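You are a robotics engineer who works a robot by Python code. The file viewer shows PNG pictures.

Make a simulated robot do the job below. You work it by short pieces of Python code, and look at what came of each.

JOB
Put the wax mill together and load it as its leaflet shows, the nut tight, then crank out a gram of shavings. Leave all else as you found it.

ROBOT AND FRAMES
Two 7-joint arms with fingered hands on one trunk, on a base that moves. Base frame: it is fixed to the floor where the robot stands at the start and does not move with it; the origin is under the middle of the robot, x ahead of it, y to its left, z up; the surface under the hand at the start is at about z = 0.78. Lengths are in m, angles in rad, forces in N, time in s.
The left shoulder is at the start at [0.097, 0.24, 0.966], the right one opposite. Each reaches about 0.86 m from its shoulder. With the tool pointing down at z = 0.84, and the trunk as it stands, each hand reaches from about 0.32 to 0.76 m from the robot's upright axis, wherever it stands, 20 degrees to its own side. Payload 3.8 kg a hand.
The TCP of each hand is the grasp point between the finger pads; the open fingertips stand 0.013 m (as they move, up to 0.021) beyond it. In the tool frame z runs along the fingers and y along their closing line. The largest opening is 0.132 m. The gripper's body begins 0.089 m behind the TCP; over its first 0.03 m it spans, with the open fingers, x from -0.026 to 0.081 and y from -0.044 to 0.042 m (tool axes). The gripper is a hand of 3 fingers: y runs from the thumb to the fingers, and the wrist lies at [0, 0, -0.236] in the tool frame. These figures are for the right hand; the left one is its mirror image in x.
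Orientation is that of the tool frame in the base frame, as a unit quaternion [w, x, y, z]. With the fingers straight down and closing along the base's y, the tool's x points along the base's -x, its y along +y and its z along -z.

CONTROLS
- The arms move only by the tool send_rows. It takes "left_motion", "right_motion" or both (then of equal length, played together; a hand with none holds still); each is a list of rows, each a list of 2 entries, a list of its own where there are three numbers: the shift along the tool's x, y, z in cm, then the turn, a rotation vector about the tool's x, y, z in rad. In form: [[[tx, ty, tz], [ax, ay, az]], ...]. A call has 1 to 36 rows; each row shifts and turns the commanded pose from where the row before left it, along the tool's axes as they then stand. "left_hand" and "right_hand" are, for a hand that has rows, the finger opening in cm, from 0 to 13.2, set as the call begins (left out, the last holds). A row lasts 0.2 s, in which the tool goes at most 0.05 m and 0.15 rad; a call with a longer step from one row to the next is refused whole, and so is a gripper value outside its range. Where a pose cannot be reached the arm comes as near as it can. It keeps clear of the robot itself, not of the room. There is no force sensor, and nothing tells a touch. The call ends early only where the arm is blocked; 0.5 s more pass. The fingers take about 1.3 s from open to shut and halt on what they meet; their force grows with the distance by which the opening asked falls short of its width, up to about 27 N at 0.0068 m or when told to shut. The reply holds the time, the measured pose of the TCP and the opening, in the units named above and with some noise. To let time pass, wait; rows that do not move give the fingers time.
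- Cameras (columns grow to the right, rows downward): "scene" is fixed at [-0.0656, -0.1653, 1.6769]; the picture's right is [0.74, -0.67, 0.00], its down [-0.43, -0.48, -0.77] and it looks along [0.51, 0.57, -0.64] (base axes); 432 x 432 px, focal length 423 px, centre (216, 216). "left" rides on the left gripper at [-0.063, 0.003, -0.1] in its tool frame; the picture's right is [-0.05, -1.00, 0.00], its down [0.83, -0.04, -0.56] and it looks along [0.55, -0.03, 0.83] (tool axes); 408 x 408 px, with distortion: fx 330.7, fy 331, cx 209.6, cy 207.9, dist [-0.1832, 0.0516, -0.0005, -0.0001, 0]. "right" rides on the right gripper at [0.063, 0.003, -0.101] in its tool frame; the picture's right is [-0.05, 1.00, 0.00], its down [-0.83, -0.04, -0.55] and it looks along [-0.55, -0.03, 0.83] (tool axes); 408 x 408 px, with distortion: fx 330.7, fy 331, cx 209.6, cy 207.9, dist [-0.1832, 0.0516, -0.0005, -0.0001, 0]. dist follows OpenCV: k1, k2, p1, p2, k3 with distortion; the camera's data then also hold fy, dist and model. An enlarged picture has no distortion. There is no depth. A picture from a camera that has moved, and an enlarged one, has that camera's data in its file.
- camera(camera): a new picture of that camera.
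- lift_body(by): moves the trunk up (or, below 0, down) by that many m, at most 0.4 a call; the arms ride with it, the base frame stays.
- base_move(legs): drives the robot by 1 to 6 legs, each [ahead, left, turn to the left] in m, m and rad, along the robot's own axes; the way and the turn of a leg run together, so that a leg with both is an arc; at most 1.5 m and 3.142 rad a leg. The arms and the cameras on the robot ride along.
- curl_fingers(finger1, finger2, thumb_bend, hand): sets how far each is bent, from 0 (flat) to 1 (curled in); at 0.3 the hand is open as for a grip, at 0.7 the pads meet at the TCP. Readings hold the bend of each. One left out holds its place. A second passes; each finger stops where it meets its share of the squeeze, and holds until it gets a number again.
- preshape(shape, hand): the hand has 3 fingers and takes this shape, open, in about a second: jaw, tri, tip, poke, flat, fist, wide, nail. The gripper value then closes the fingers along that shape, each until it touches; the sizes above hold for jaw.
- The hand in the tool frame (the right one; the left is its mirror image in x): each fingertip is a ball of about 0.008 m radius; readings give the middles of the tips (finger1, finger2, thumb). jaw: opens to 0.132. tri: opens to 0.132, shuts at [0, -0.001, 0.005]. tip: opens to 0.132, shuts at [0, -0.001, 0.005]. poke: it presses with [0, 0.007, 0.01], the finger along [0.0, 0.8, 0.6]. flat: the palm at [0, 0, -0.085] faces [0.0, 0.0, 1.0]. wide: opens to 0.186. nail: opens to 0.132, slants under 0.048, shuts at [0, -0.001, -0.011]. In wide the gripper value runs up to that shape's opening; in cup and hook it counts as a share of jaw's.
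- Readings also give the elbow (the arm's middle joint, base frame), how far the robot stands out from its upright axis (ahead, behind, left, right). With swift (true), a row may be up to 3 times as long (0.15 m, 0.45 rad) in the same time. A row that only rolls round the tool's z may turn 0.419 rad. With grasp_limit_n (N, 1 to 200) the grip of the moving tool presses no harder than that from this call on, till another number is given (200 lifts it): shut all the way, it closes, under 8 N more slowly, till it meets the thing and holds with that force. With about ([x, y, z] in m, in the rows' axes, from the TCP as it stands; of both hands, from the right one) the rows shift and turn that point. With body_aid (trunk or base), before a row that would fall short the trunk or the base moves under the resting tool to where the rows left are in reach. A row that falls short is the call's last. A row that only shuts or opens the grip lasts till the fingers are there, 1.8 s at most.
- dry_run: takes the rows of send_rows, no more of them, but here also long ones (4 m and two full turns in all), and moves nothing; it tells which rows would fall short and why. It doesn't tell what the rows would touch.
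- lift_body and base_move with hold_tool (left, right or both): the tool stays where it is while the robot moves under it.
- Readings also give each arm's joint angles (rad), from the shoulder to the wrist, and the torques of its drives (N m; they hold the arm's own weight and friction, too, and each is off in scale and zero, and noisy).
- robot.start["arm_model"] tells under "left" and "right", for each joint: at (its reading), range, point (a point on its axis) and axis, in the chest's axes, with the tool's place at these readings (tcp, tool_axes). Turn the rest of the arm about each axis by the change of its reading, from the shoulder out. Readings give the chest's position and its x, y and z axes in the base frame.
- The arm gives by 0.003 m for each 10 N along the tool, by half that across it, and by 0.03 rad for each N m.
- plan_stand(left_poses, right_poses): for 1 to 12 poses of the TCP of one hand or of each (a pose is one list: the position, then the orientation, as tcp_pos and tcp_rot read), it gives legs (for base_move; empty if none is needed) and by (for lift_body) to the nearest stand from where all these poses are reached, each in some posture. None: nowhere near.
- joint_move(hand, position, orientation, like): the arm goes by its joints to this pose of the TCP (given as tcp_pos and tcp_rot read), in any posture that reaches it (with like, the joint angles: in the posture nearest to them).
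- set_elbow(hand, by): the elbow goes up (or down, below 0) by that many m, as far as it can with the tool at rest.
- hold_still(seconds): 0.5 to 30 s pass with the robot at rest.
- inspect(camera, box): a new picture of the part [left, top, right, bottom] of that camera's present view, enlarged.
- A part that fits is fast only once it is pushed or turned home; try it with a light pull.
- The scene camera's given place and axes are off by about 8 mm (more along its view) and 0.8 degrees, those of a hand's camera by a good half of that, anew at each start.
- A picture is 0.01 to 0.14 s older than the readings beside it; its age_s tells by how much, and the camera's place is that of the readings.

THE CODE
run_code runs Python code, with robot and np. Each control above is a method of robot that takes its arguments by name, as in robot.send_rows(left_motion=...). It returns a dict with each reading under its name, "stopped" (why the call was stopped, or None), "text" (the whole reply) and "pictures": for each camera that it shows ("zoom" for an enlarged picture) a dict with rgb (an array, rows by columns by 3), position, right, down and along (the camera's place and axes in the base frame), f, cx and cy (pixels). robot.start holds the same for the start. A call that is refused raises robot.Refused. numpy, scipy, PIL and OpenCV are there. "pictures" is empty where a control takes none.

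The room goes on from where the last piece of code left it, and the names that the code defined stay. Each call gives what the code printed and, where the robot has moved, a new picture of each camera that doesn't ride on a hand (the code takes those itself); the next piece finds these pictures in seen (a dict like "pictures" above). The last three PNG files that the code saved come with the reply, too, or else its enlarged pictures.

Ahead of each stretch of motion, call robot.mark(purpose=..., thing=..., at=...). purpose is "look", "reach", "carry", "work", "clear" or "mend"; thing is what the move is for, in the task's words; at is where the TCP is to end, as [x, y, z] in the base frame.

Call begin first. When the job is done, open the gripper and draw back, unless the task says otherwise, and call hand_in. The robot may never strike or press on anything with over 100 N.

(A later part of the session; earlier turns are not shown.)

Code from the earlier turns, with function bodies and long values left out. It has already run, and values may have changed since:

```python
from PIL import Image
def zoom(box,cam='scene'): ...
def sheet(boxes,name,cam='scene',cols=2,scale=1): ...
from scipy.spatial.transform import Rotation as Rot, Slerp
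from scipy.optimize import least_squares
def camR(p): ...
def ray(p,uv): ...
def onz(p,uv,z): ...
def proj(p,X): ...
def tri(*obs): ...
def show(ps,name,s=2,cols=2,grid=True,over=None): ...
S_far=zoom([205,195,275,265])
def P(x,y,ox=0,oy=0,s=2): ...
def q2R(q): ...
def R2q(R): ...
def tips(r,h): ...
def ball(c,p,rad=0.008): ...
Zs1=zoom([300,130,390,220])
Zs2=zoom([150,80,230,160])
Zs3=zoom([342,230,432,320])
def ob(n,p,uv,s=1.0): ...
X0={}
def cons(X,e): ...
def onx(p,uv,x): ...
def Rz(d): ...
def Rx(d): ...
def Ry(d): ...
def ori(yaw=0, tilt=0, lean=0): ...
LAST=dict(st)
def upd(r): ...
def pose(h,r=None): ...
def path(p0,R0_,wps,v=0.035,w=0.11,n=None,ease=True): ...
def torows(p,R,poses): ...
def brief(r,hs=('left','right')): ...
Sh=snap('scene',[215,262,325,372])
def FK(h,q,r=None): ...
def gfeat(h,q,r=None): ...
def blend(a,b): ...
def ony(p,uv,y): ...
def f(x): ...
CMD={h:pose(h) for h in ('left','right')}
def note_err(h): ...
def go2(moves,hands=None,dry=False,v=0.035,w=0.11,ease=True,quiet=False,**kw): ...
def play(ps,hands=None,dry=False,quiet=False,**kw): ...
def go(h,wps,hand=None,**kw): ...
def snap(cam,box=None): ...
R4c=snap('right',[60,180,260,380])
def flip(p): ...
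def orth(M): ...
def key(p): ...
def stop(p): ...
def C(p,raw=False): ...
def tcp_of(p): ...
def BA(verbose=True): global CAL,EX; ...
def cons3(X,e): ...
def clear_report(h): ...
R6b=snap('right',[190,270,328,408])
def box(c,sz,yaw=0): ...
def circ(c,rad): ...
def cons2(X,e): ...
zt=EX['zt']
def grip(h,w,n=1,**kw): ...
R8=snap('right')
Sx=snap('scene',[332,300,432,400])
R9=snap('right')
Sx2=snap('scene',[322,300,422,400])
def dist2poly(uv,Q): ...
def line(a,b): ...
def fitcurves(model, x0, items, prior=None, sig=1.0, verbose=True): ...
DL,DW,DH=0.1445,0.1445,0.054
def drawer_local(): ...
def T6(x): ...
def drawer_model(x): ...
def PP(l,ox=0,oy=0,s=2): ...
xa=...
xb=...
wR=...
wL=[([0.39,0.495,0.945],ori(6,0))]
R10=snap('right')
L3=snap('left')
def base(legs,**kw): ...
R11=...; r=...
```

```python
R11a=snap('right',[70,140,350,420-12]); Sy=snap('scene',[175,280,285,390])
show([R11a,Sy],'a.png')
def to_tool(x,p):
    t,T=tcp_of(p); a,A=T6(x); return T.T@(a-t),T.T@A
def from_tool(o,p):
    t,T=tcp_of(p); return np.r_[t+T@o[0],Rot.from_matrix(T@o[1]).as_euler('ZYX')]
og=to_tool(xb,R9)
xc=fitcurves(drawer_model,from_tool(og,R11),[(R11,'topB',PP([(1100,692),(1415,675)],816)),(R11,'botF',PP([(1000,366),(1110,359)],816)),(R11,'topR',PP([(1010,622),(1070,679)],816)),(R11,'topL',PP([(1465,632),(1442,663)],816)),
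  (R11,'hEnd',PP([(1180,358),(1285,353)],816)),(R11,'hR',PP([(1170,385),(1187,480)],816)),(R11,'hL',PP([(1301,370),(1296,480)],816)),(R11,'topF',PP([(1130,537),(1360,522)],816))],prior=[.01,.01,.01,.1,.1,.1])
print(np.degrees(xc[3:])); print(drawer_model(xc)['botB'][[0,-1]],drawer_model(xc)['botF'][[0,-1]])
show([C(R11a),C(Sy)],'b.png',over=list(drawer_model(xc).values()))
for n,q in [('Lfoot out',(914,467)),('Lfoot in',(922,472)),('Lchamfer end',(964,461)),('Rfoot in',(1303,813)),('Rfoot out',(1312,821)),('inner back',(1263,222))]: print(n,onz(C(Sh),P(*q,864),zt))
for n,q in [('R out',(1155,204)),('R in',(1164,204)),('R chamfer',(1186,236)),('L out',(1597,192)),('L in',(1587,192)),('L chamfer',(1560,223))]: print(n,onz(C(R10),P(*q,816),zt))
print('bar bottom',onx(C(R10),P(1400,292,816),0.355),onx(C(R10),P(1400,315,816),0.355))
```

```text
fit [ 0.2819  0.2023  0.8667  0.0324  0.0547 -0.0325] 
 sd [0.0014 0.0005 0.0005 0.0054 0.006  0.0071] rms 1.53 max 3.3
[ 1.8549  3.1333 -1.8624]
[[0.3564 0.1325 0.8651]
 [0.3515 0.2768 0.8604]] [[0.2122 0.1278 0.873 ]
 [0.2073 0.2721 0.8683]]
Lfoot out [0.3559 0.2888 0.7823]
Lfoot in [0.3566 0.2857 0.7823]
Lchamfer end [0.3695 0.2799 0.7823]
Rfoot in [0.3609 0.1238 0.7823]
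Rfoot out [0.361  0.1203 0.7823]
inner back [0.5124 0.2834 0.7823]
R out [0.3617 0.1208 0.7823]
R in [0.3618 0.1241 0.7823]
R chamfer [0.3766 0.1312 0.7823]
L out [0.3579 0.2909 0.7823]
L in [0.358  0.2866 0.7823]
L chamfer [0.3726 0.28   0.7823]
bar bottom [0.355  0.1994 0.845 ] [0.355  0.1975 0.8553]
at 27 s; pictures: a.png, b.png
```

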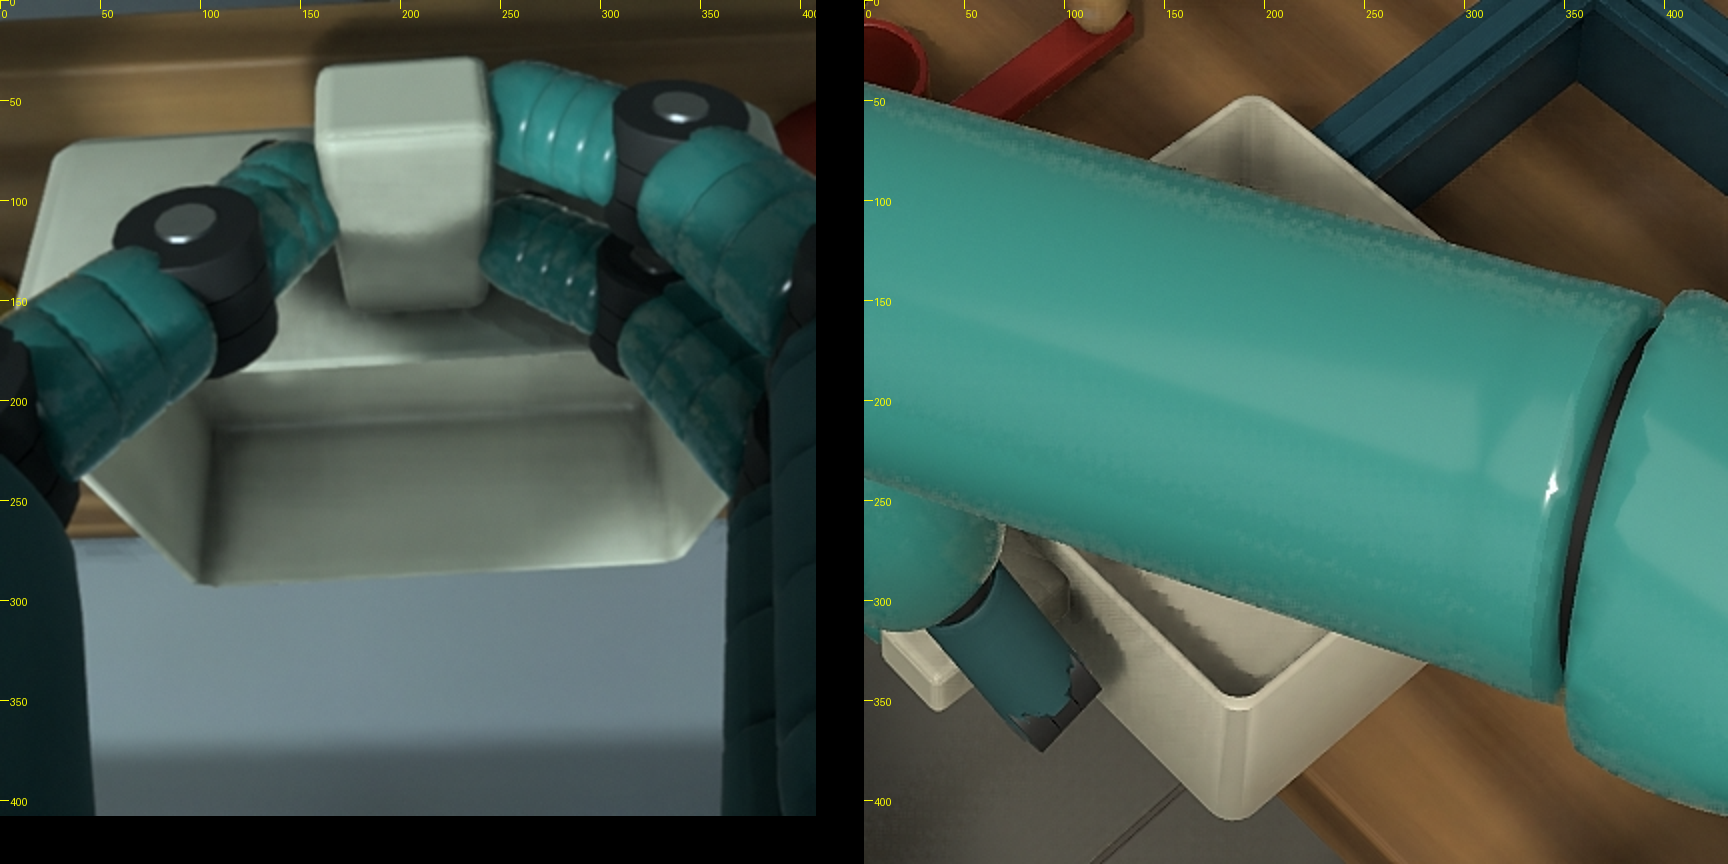

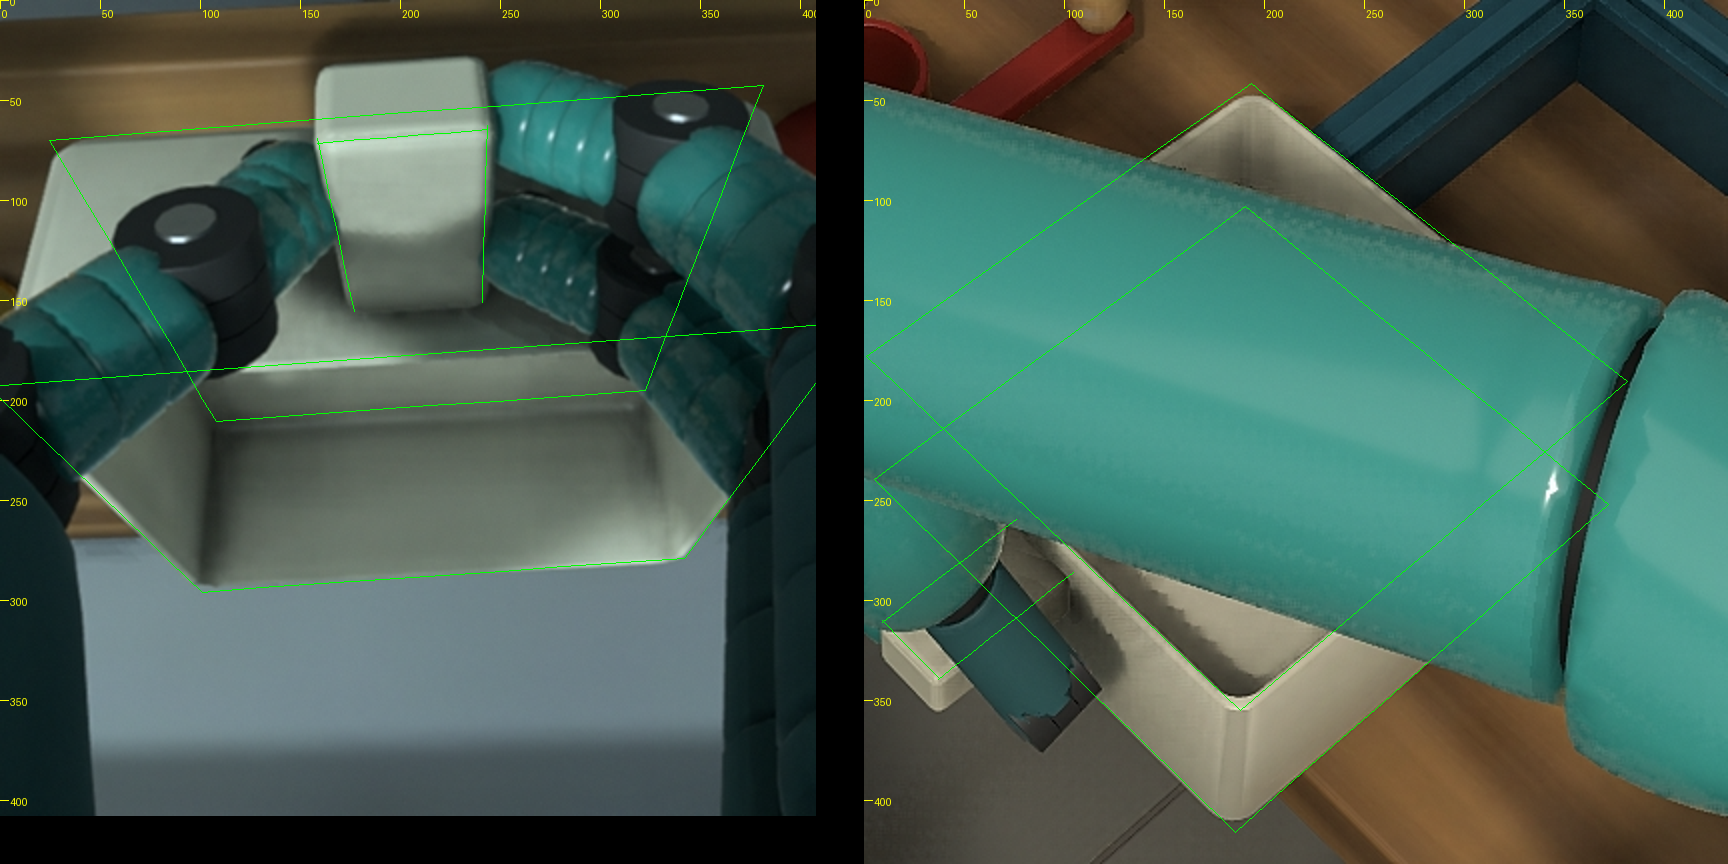

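```python
HC=(X0['htopL']+X0['htopR']+X0['htopBL']+X0['htopBR'])/4; HY=np.degrees(np.arctan2(*(X0['htopBL']+X0['htopBR']-X0['htopL']-X0['htopR'])[[1,0]])); print(HC,HY)
HC[1]+=0.0003
xc[5]=np.radians(-1.4)
og=to_tool(xc,R11)
def tool_for(o,pos,R):
    T=R@o[1].T; return np.array(pos)-T@o[0],T
OFF={'right':np.array([-0.0005,0.0008,0.0]),'left':np.array([-0.001,0.0007,0.0])}
ROFF={'right':np.array([0.002,-0.001,-0.003]),'left':np.array([0.003,-0.0038,-0.0007])}
def cmdp(h,t,T): return (np.array(t)-OFF[h],Rot.from_rotvec(-ROFF[h]).as_matrix()@T)
print(tcp_of(R11)[0]-CMD['right'][0],Rot.from_matrix(tcp_of(R11)[1]@CMD['right'][1].T).as_rotvec())
def dpose(s,dz,pitch=0.4): return cmdp('right',*tool_for(og,[HC[0]+s*np.cos(np.radians(HY)),HC[1]+s*np.sin(np.radians(HY)),zt+dz],Rz(HY)@Ry(pitch)))
print(dpose(-0.166,0.002))
robot.mark(purpose='carry',thing='drawer',at=dpose(0.002,0.001)[0].tolist())
r=go('right',[dpose(-0.170,0.06,1.5),dpose(-0.170,0.015),dpose(-0.162,0.0025)],v=0.025)
R12=snap('right'); Sy2=snap('scene',[175,280,285,390])
show([R12,Sy2],'a.png')
```

```text
[0.4396 0.2071 0.8488] 1.6700567391560055
[-0.0002  0.0025 -0.0004] [ 0.0022 -0.0016 -0.0028]
(array([0.1726, 0.1983, 0.8274]), array([[-0.9467, -0.0268,  0.3209],
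       [-0.0174,  0.9993,  0.0322],
       [-0.3215,  0.0249, -0.9466]]))
t 29.1 stopped None
  right [0.1751 0.2004 0.8273] z [ 0.3214  0.0332 -0.9464] x [-0.9466 -0.0168 -0.3221] w 0.0203 el [0.2421, -0.059, 1.1212] 
    q [2.513, 0.728, -1.433, 2.407, 1.585, -1.471, 0.641] tau [12.28, 3.6, 6.0, -3.25, -0.43, -0.32, -0.03]
    err [-0.0015  0.002  -0.0006  0.0012 -0.0005 -0.0002] tau resid [ 1.5  0.5  1.  -1.4 -0.4 -0.3 -0. ]
at 29 s; pictures: scene, a.png
```

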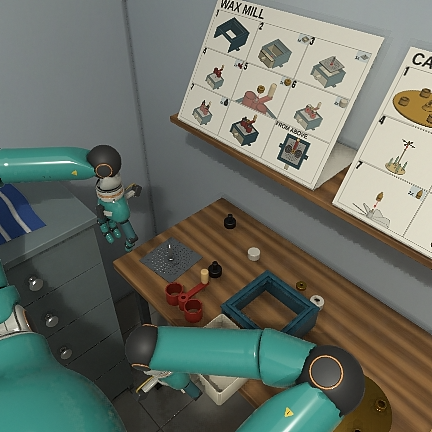

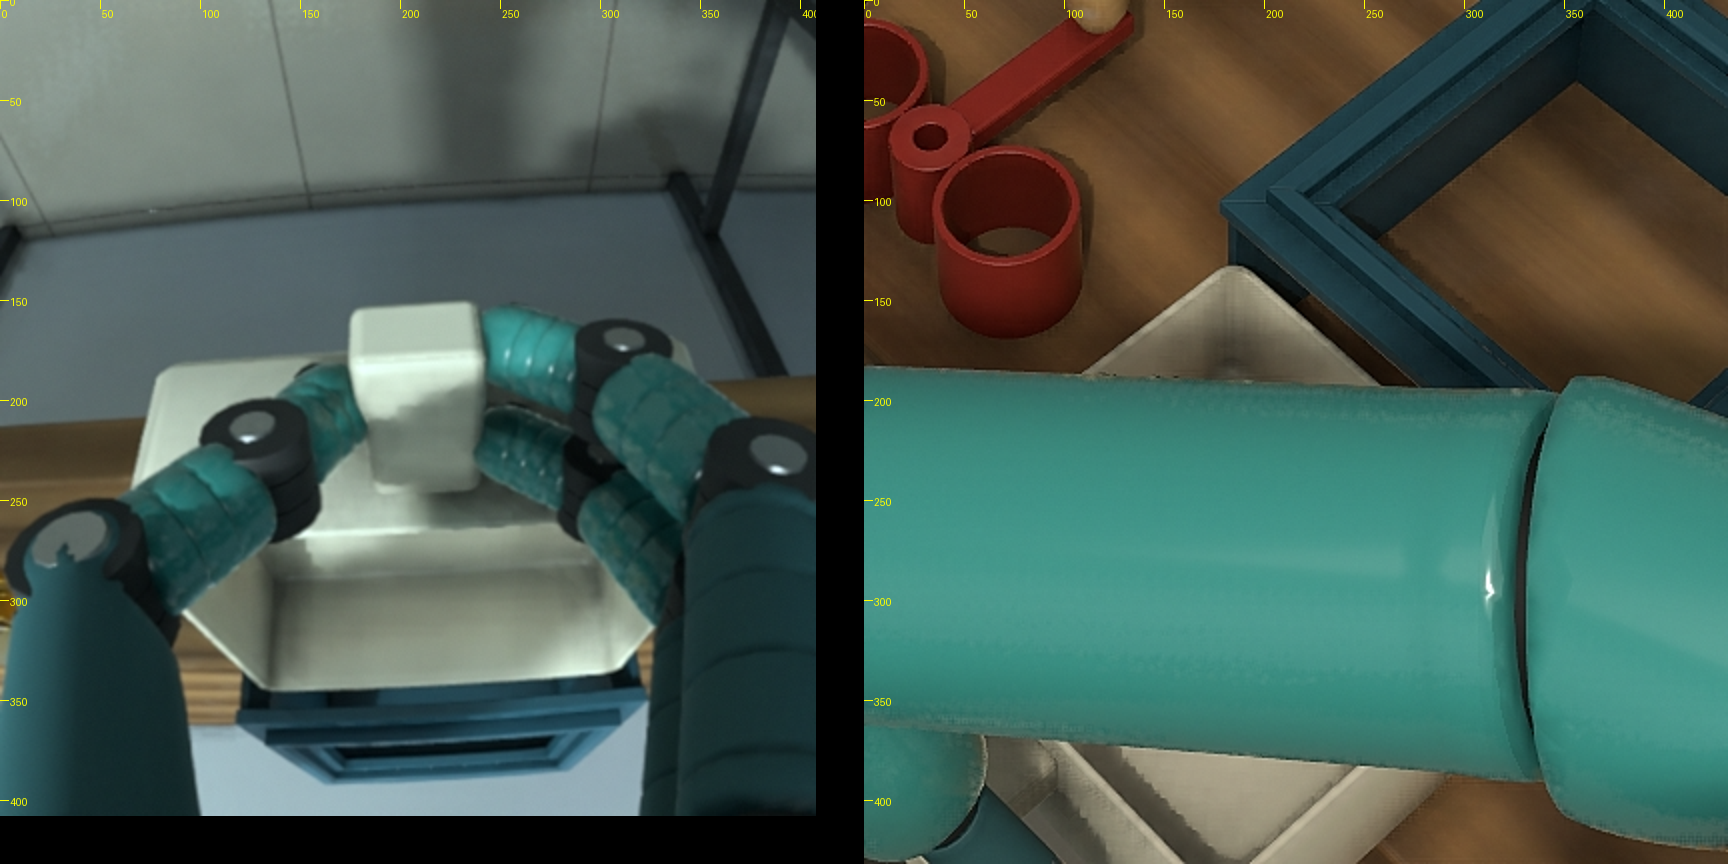

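```python
robot.mark(purpose='work',thing='drawer',at=dpose(0.002,0.001)[0].tolist())
ss=[-0.156,-0.146,-0.134,-0.118,-0.098,-0.076,-0.054,-0.035,-0.021,-0.012,-0.007]
r=play({'right':[dpose(s,0.002 if s<-0.13 else 0.0012,0.3) for s in ss]})
R13=snap('right'); Sy3=snap('scene',[212,262,322,372])
show([R13,Sy3],'a.png')
```

```text
t 31.8 stopped None
  right [0.3306 0.2056 0.8267] z [ 0.3233  0.0293 -0.9458] x [-0.9459 -0.0174 -0.3239] w 0.0193 el [0.2467, -0.0987, 1.0883] 
    q [2.405, 0.829, -1.494, 1.986, 1.511, -1.419, 0.105] tau [14.62, 3.71, 7.01, -2.97, -0.51, 0.0, -0.05]
    err [-0.0009  0.0026  0.0003 -0.0028 -0.0008 -0.0009] tau resid [ 0.9  0.4  0.7 -1.3 -0.5  0.  -0. ]
at 32 s; pictures: scene, a.png
```

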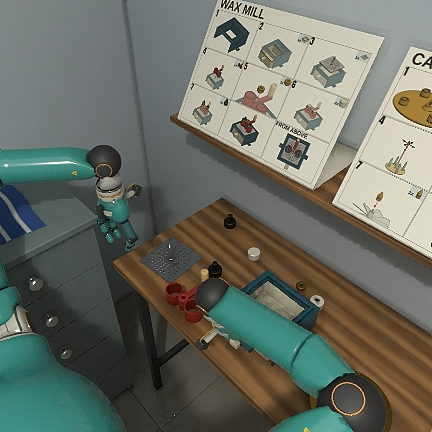

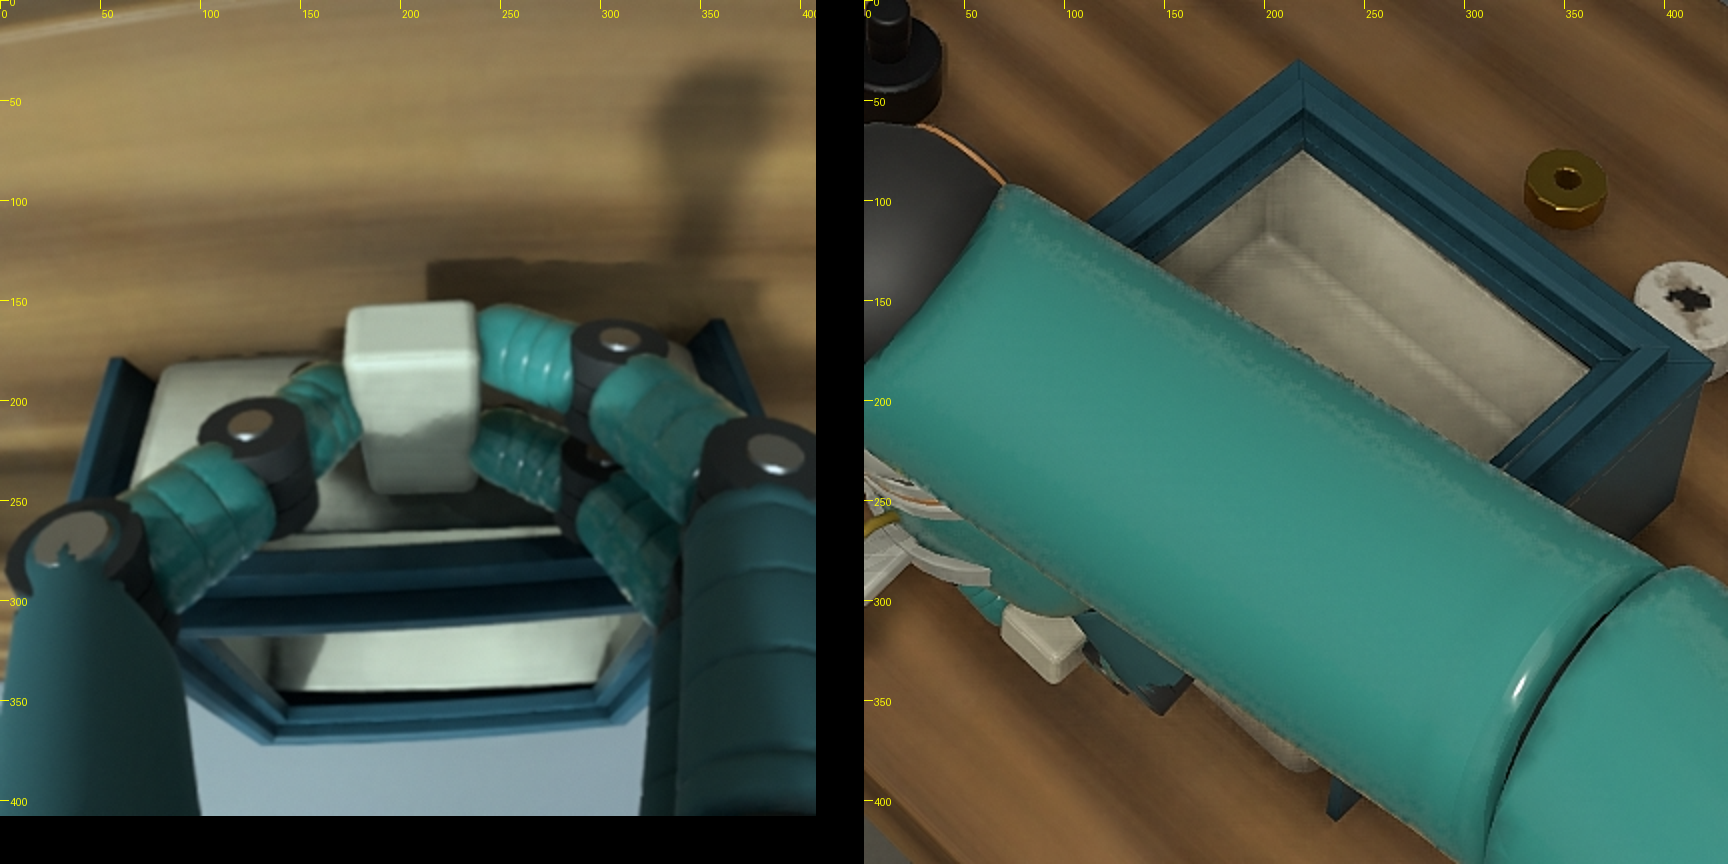

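```python
OFF['right']=np.array([-0.001,0.0021,0.0])
r=play({'right':[dpose(s,0.0005,0.3) for s in (-0.003,0.001,0.0035)]})
R14=snap('right'); show([R14],'a.png')
Image.fromarray(blend(R13['rgb'],R14['rgb'])).resize((816,816),Image.BICUBIC).save('b.png')
print(LAST['right_fingertips'])
```

```text
t 32.7 stopped None
  right [0.3401 0.2044 0.824 ] z [ 0.3232  0.0319 -0.9458] x [-0.9458 -0.0211 -0.3239] w 0.0194 el [0.2472, -0.1019, 1.0892] 
    q [2.396, 0.831, -1.508, 1.957, 1.506, -1.401, 0.072] tau [14.99, 4.8, 6.84, -4.67, -1.7, -0.04, 0.07]
    err [-0.0024  0.0024 -0.0017 -0.0015 -0.0008  0.0034] tau resid [ 1.   1.4  0.5 -3.  -1.7 -0.   0.1]
[[0.0124, 0.0171, 0.0055], [-0.0124, 0.0166, 0.0041], [0.0002, -0.0174, 0.0035]]
at 33 s; pictures: scene, a.png, b.png
```

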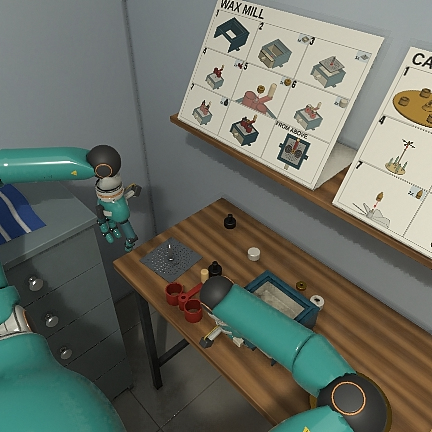

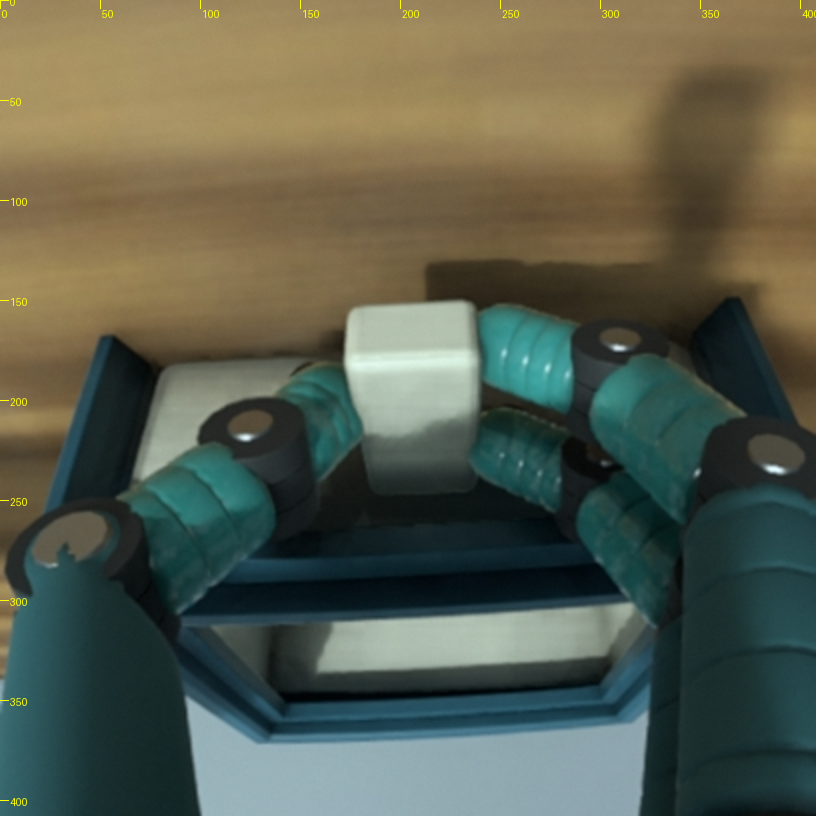

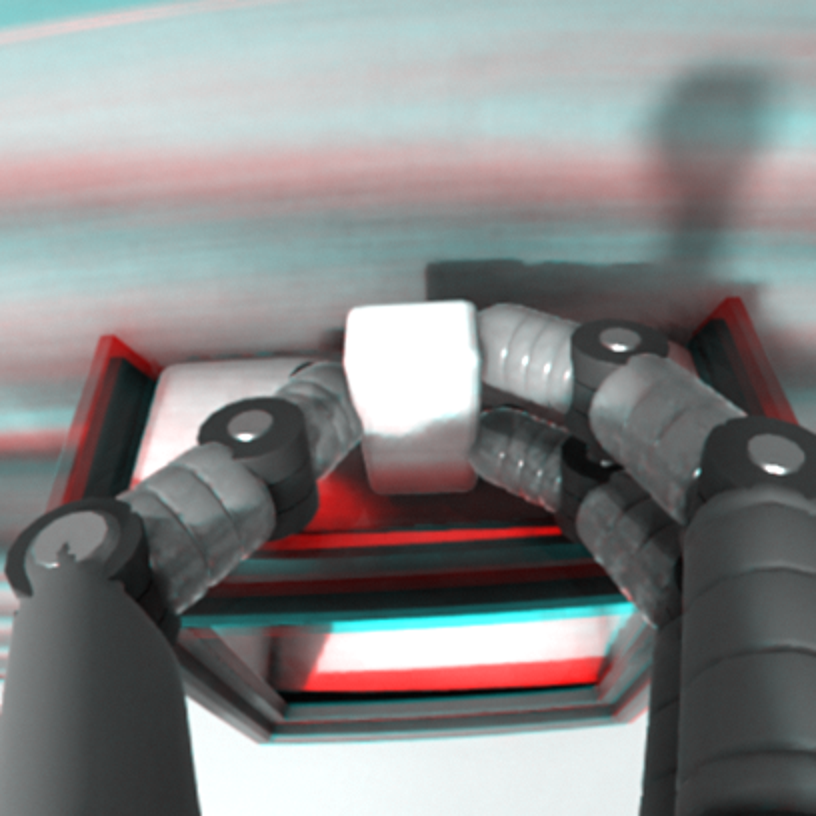

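```python
robot.mark(purpose='clear',thing='drawer',at=[0.235,0.03,0.89])
p0,T0=CMD['right']
r=play({'right':[(p0+[-0.001,0,0],T0),(p0+[-0.002,0,0],T0)]},{'right':5.0},quiet=True)
print(LAST['right_grip_width'])
wp=[(p0+[-0.02,0,0.03],T0),([0.28,0.15,0.885],ori(20,24)),([0.235,0.03,0.89],ori(70,35))]
r=go('right',wp,dry=True)
if r['every row is in reach']:
    r=go('right',wp,hand=13.2); clear_report('right')
    R15=snap('right'); Sy4=snap('scene',[212,262,322,372]); show([R15,Sy4],'a.png')
```

```text
0.0531
15 every row is in reach
right fingertips at the last pose, as now bent (base frame): [[0.201, 0.037, 0.879], [0.201, 0.057, 0.893], [0.267, 0.022, 0.887]]
at 34 s; pictures: scene
```

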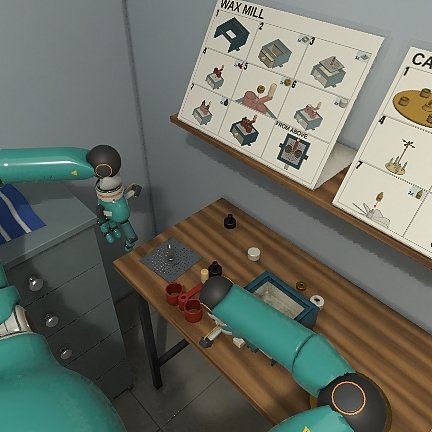

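```python
def ok(r): return 'every row is in reach' in r['text']
wp=[(p0+[-0.03,0,0.025],T0),([0.275,0.15,0.885],ori(20,24)),([0.235,0.03,0.89],ori(70,35))]
r=go('right',wp,hand=13.2); clear_report('right')
if not r['stopped']:
    robot.mark(purpose='reach',thing='grater plate',at=[0.39,0.545,0.945])
    r=base([[0.14,0,0]]); clear_report('right');clear_report('left')
    R15=snap('right');L5=snap('left'); Sy4=snap('scene',[212,262,322,372]); show([R15,L5,Sy4],'a.png')
```

```text
t 38.2 stopped None
  right [0.2345 0.0318 0.8915] z [ 0.2012  0.5408 -0.8168] x [-0.2795 -0.7675 -0.577 ] w 0.1315 el [0.0112, -0.3405, 1.0727] 
    q [1.442, 1.909, -0.51, 2.424, 2.119, -0.969, -1.787] tau [5.02, 7.24, 4.97, -3.91, 0.19, 0.42, -0.04]
    err [-0.0005  0.0018  0.0015  0.0028 -0.0045 -0.0025] tau resid [-0.7  0.4  0.1 -1.4  0.2  0.4 -0. ]
  elbow [ 0.0121 -0.3391  1.0723] wrist [ 0.1856 -0.0957  1.0852] forearm axis to shelf 0.320 to rod 0.377
base [-0.1589  0.1964  0.003 ] -> [-0.0229  0.1975 -0.002 ] stopped None
left [0.3918 0.5441 0.945 ] err [-0.0015  0.0011 -0.0004  0.0042 -0.0038 -0.0017]
right [0.3762 0.0299 0.89  ] err [-0.0018  0.002   0.0015  0.0024 -0.004  -0.0026]
  elbow [ 0.1533 -0.339   1.0709] wrist [ 0.3268 -0.0957  1.0837] forearm axis to shelf 0.184 to rod 0.262
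  elbow [0.1216 0.6779 1.1827] wrist [0.389  0.544  1.1796] forearm axis to shelf 0.111 to rod 0.964
at 40 s; pictures: scene, a.png
```

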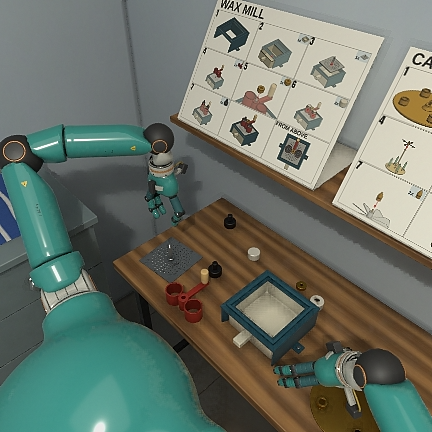

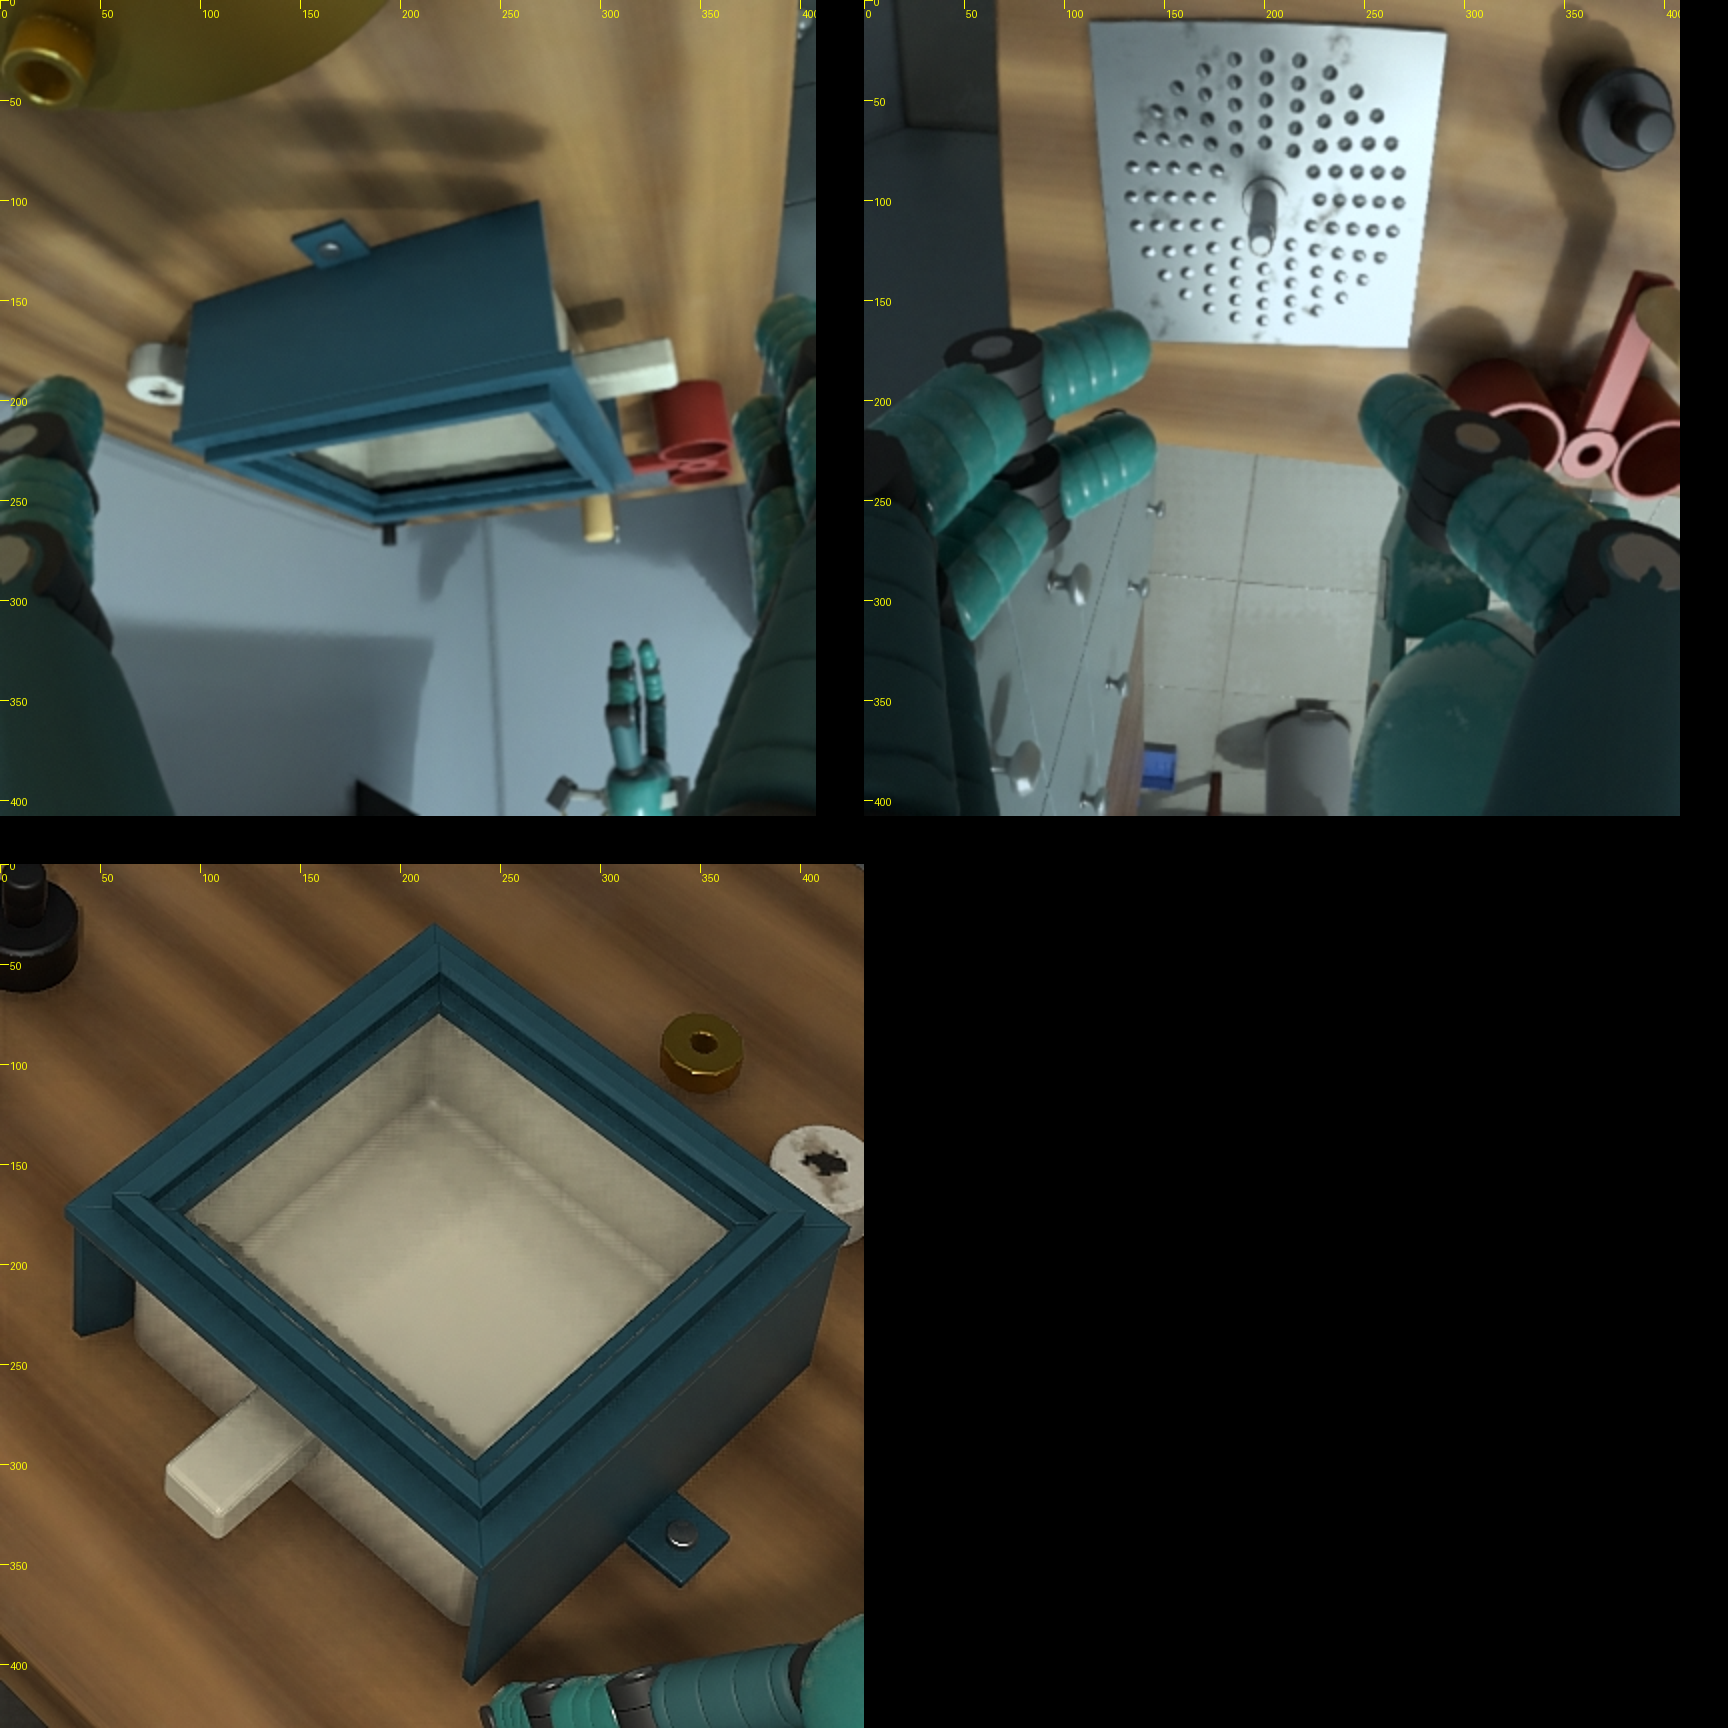

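```python
L5a=snap('left',[105,0,301,196]);L5b=snap('left',[166,72,234,140]);L5c=snap('left',[300,100,408,260]);L5d=snap('left',[330,20,408,98])
R15a=snap('right',[70,160,200,290]);R15b=snap('right',[200,150,330,280]);R15c=snap('right',[280,160,380,280]);R15d=snap('right',[270,300,378,408])
show([L5a,L5b,L5c,L5d],'a.png');show([R15a,R15b,R15c,R15d],'b.png')
Sa=snap('scene',[215,262,287,334]);Sb=snap('scene',[252,290,324,362]);Sp=snap('scene',[135,225,207,297]);Sq=snap('scene',[130,160,202,232])
show([Sa,Sb,Sp,Sq],'c.png')
```

```text
at 40 s; pictures: a.png, b.png, c.png
```

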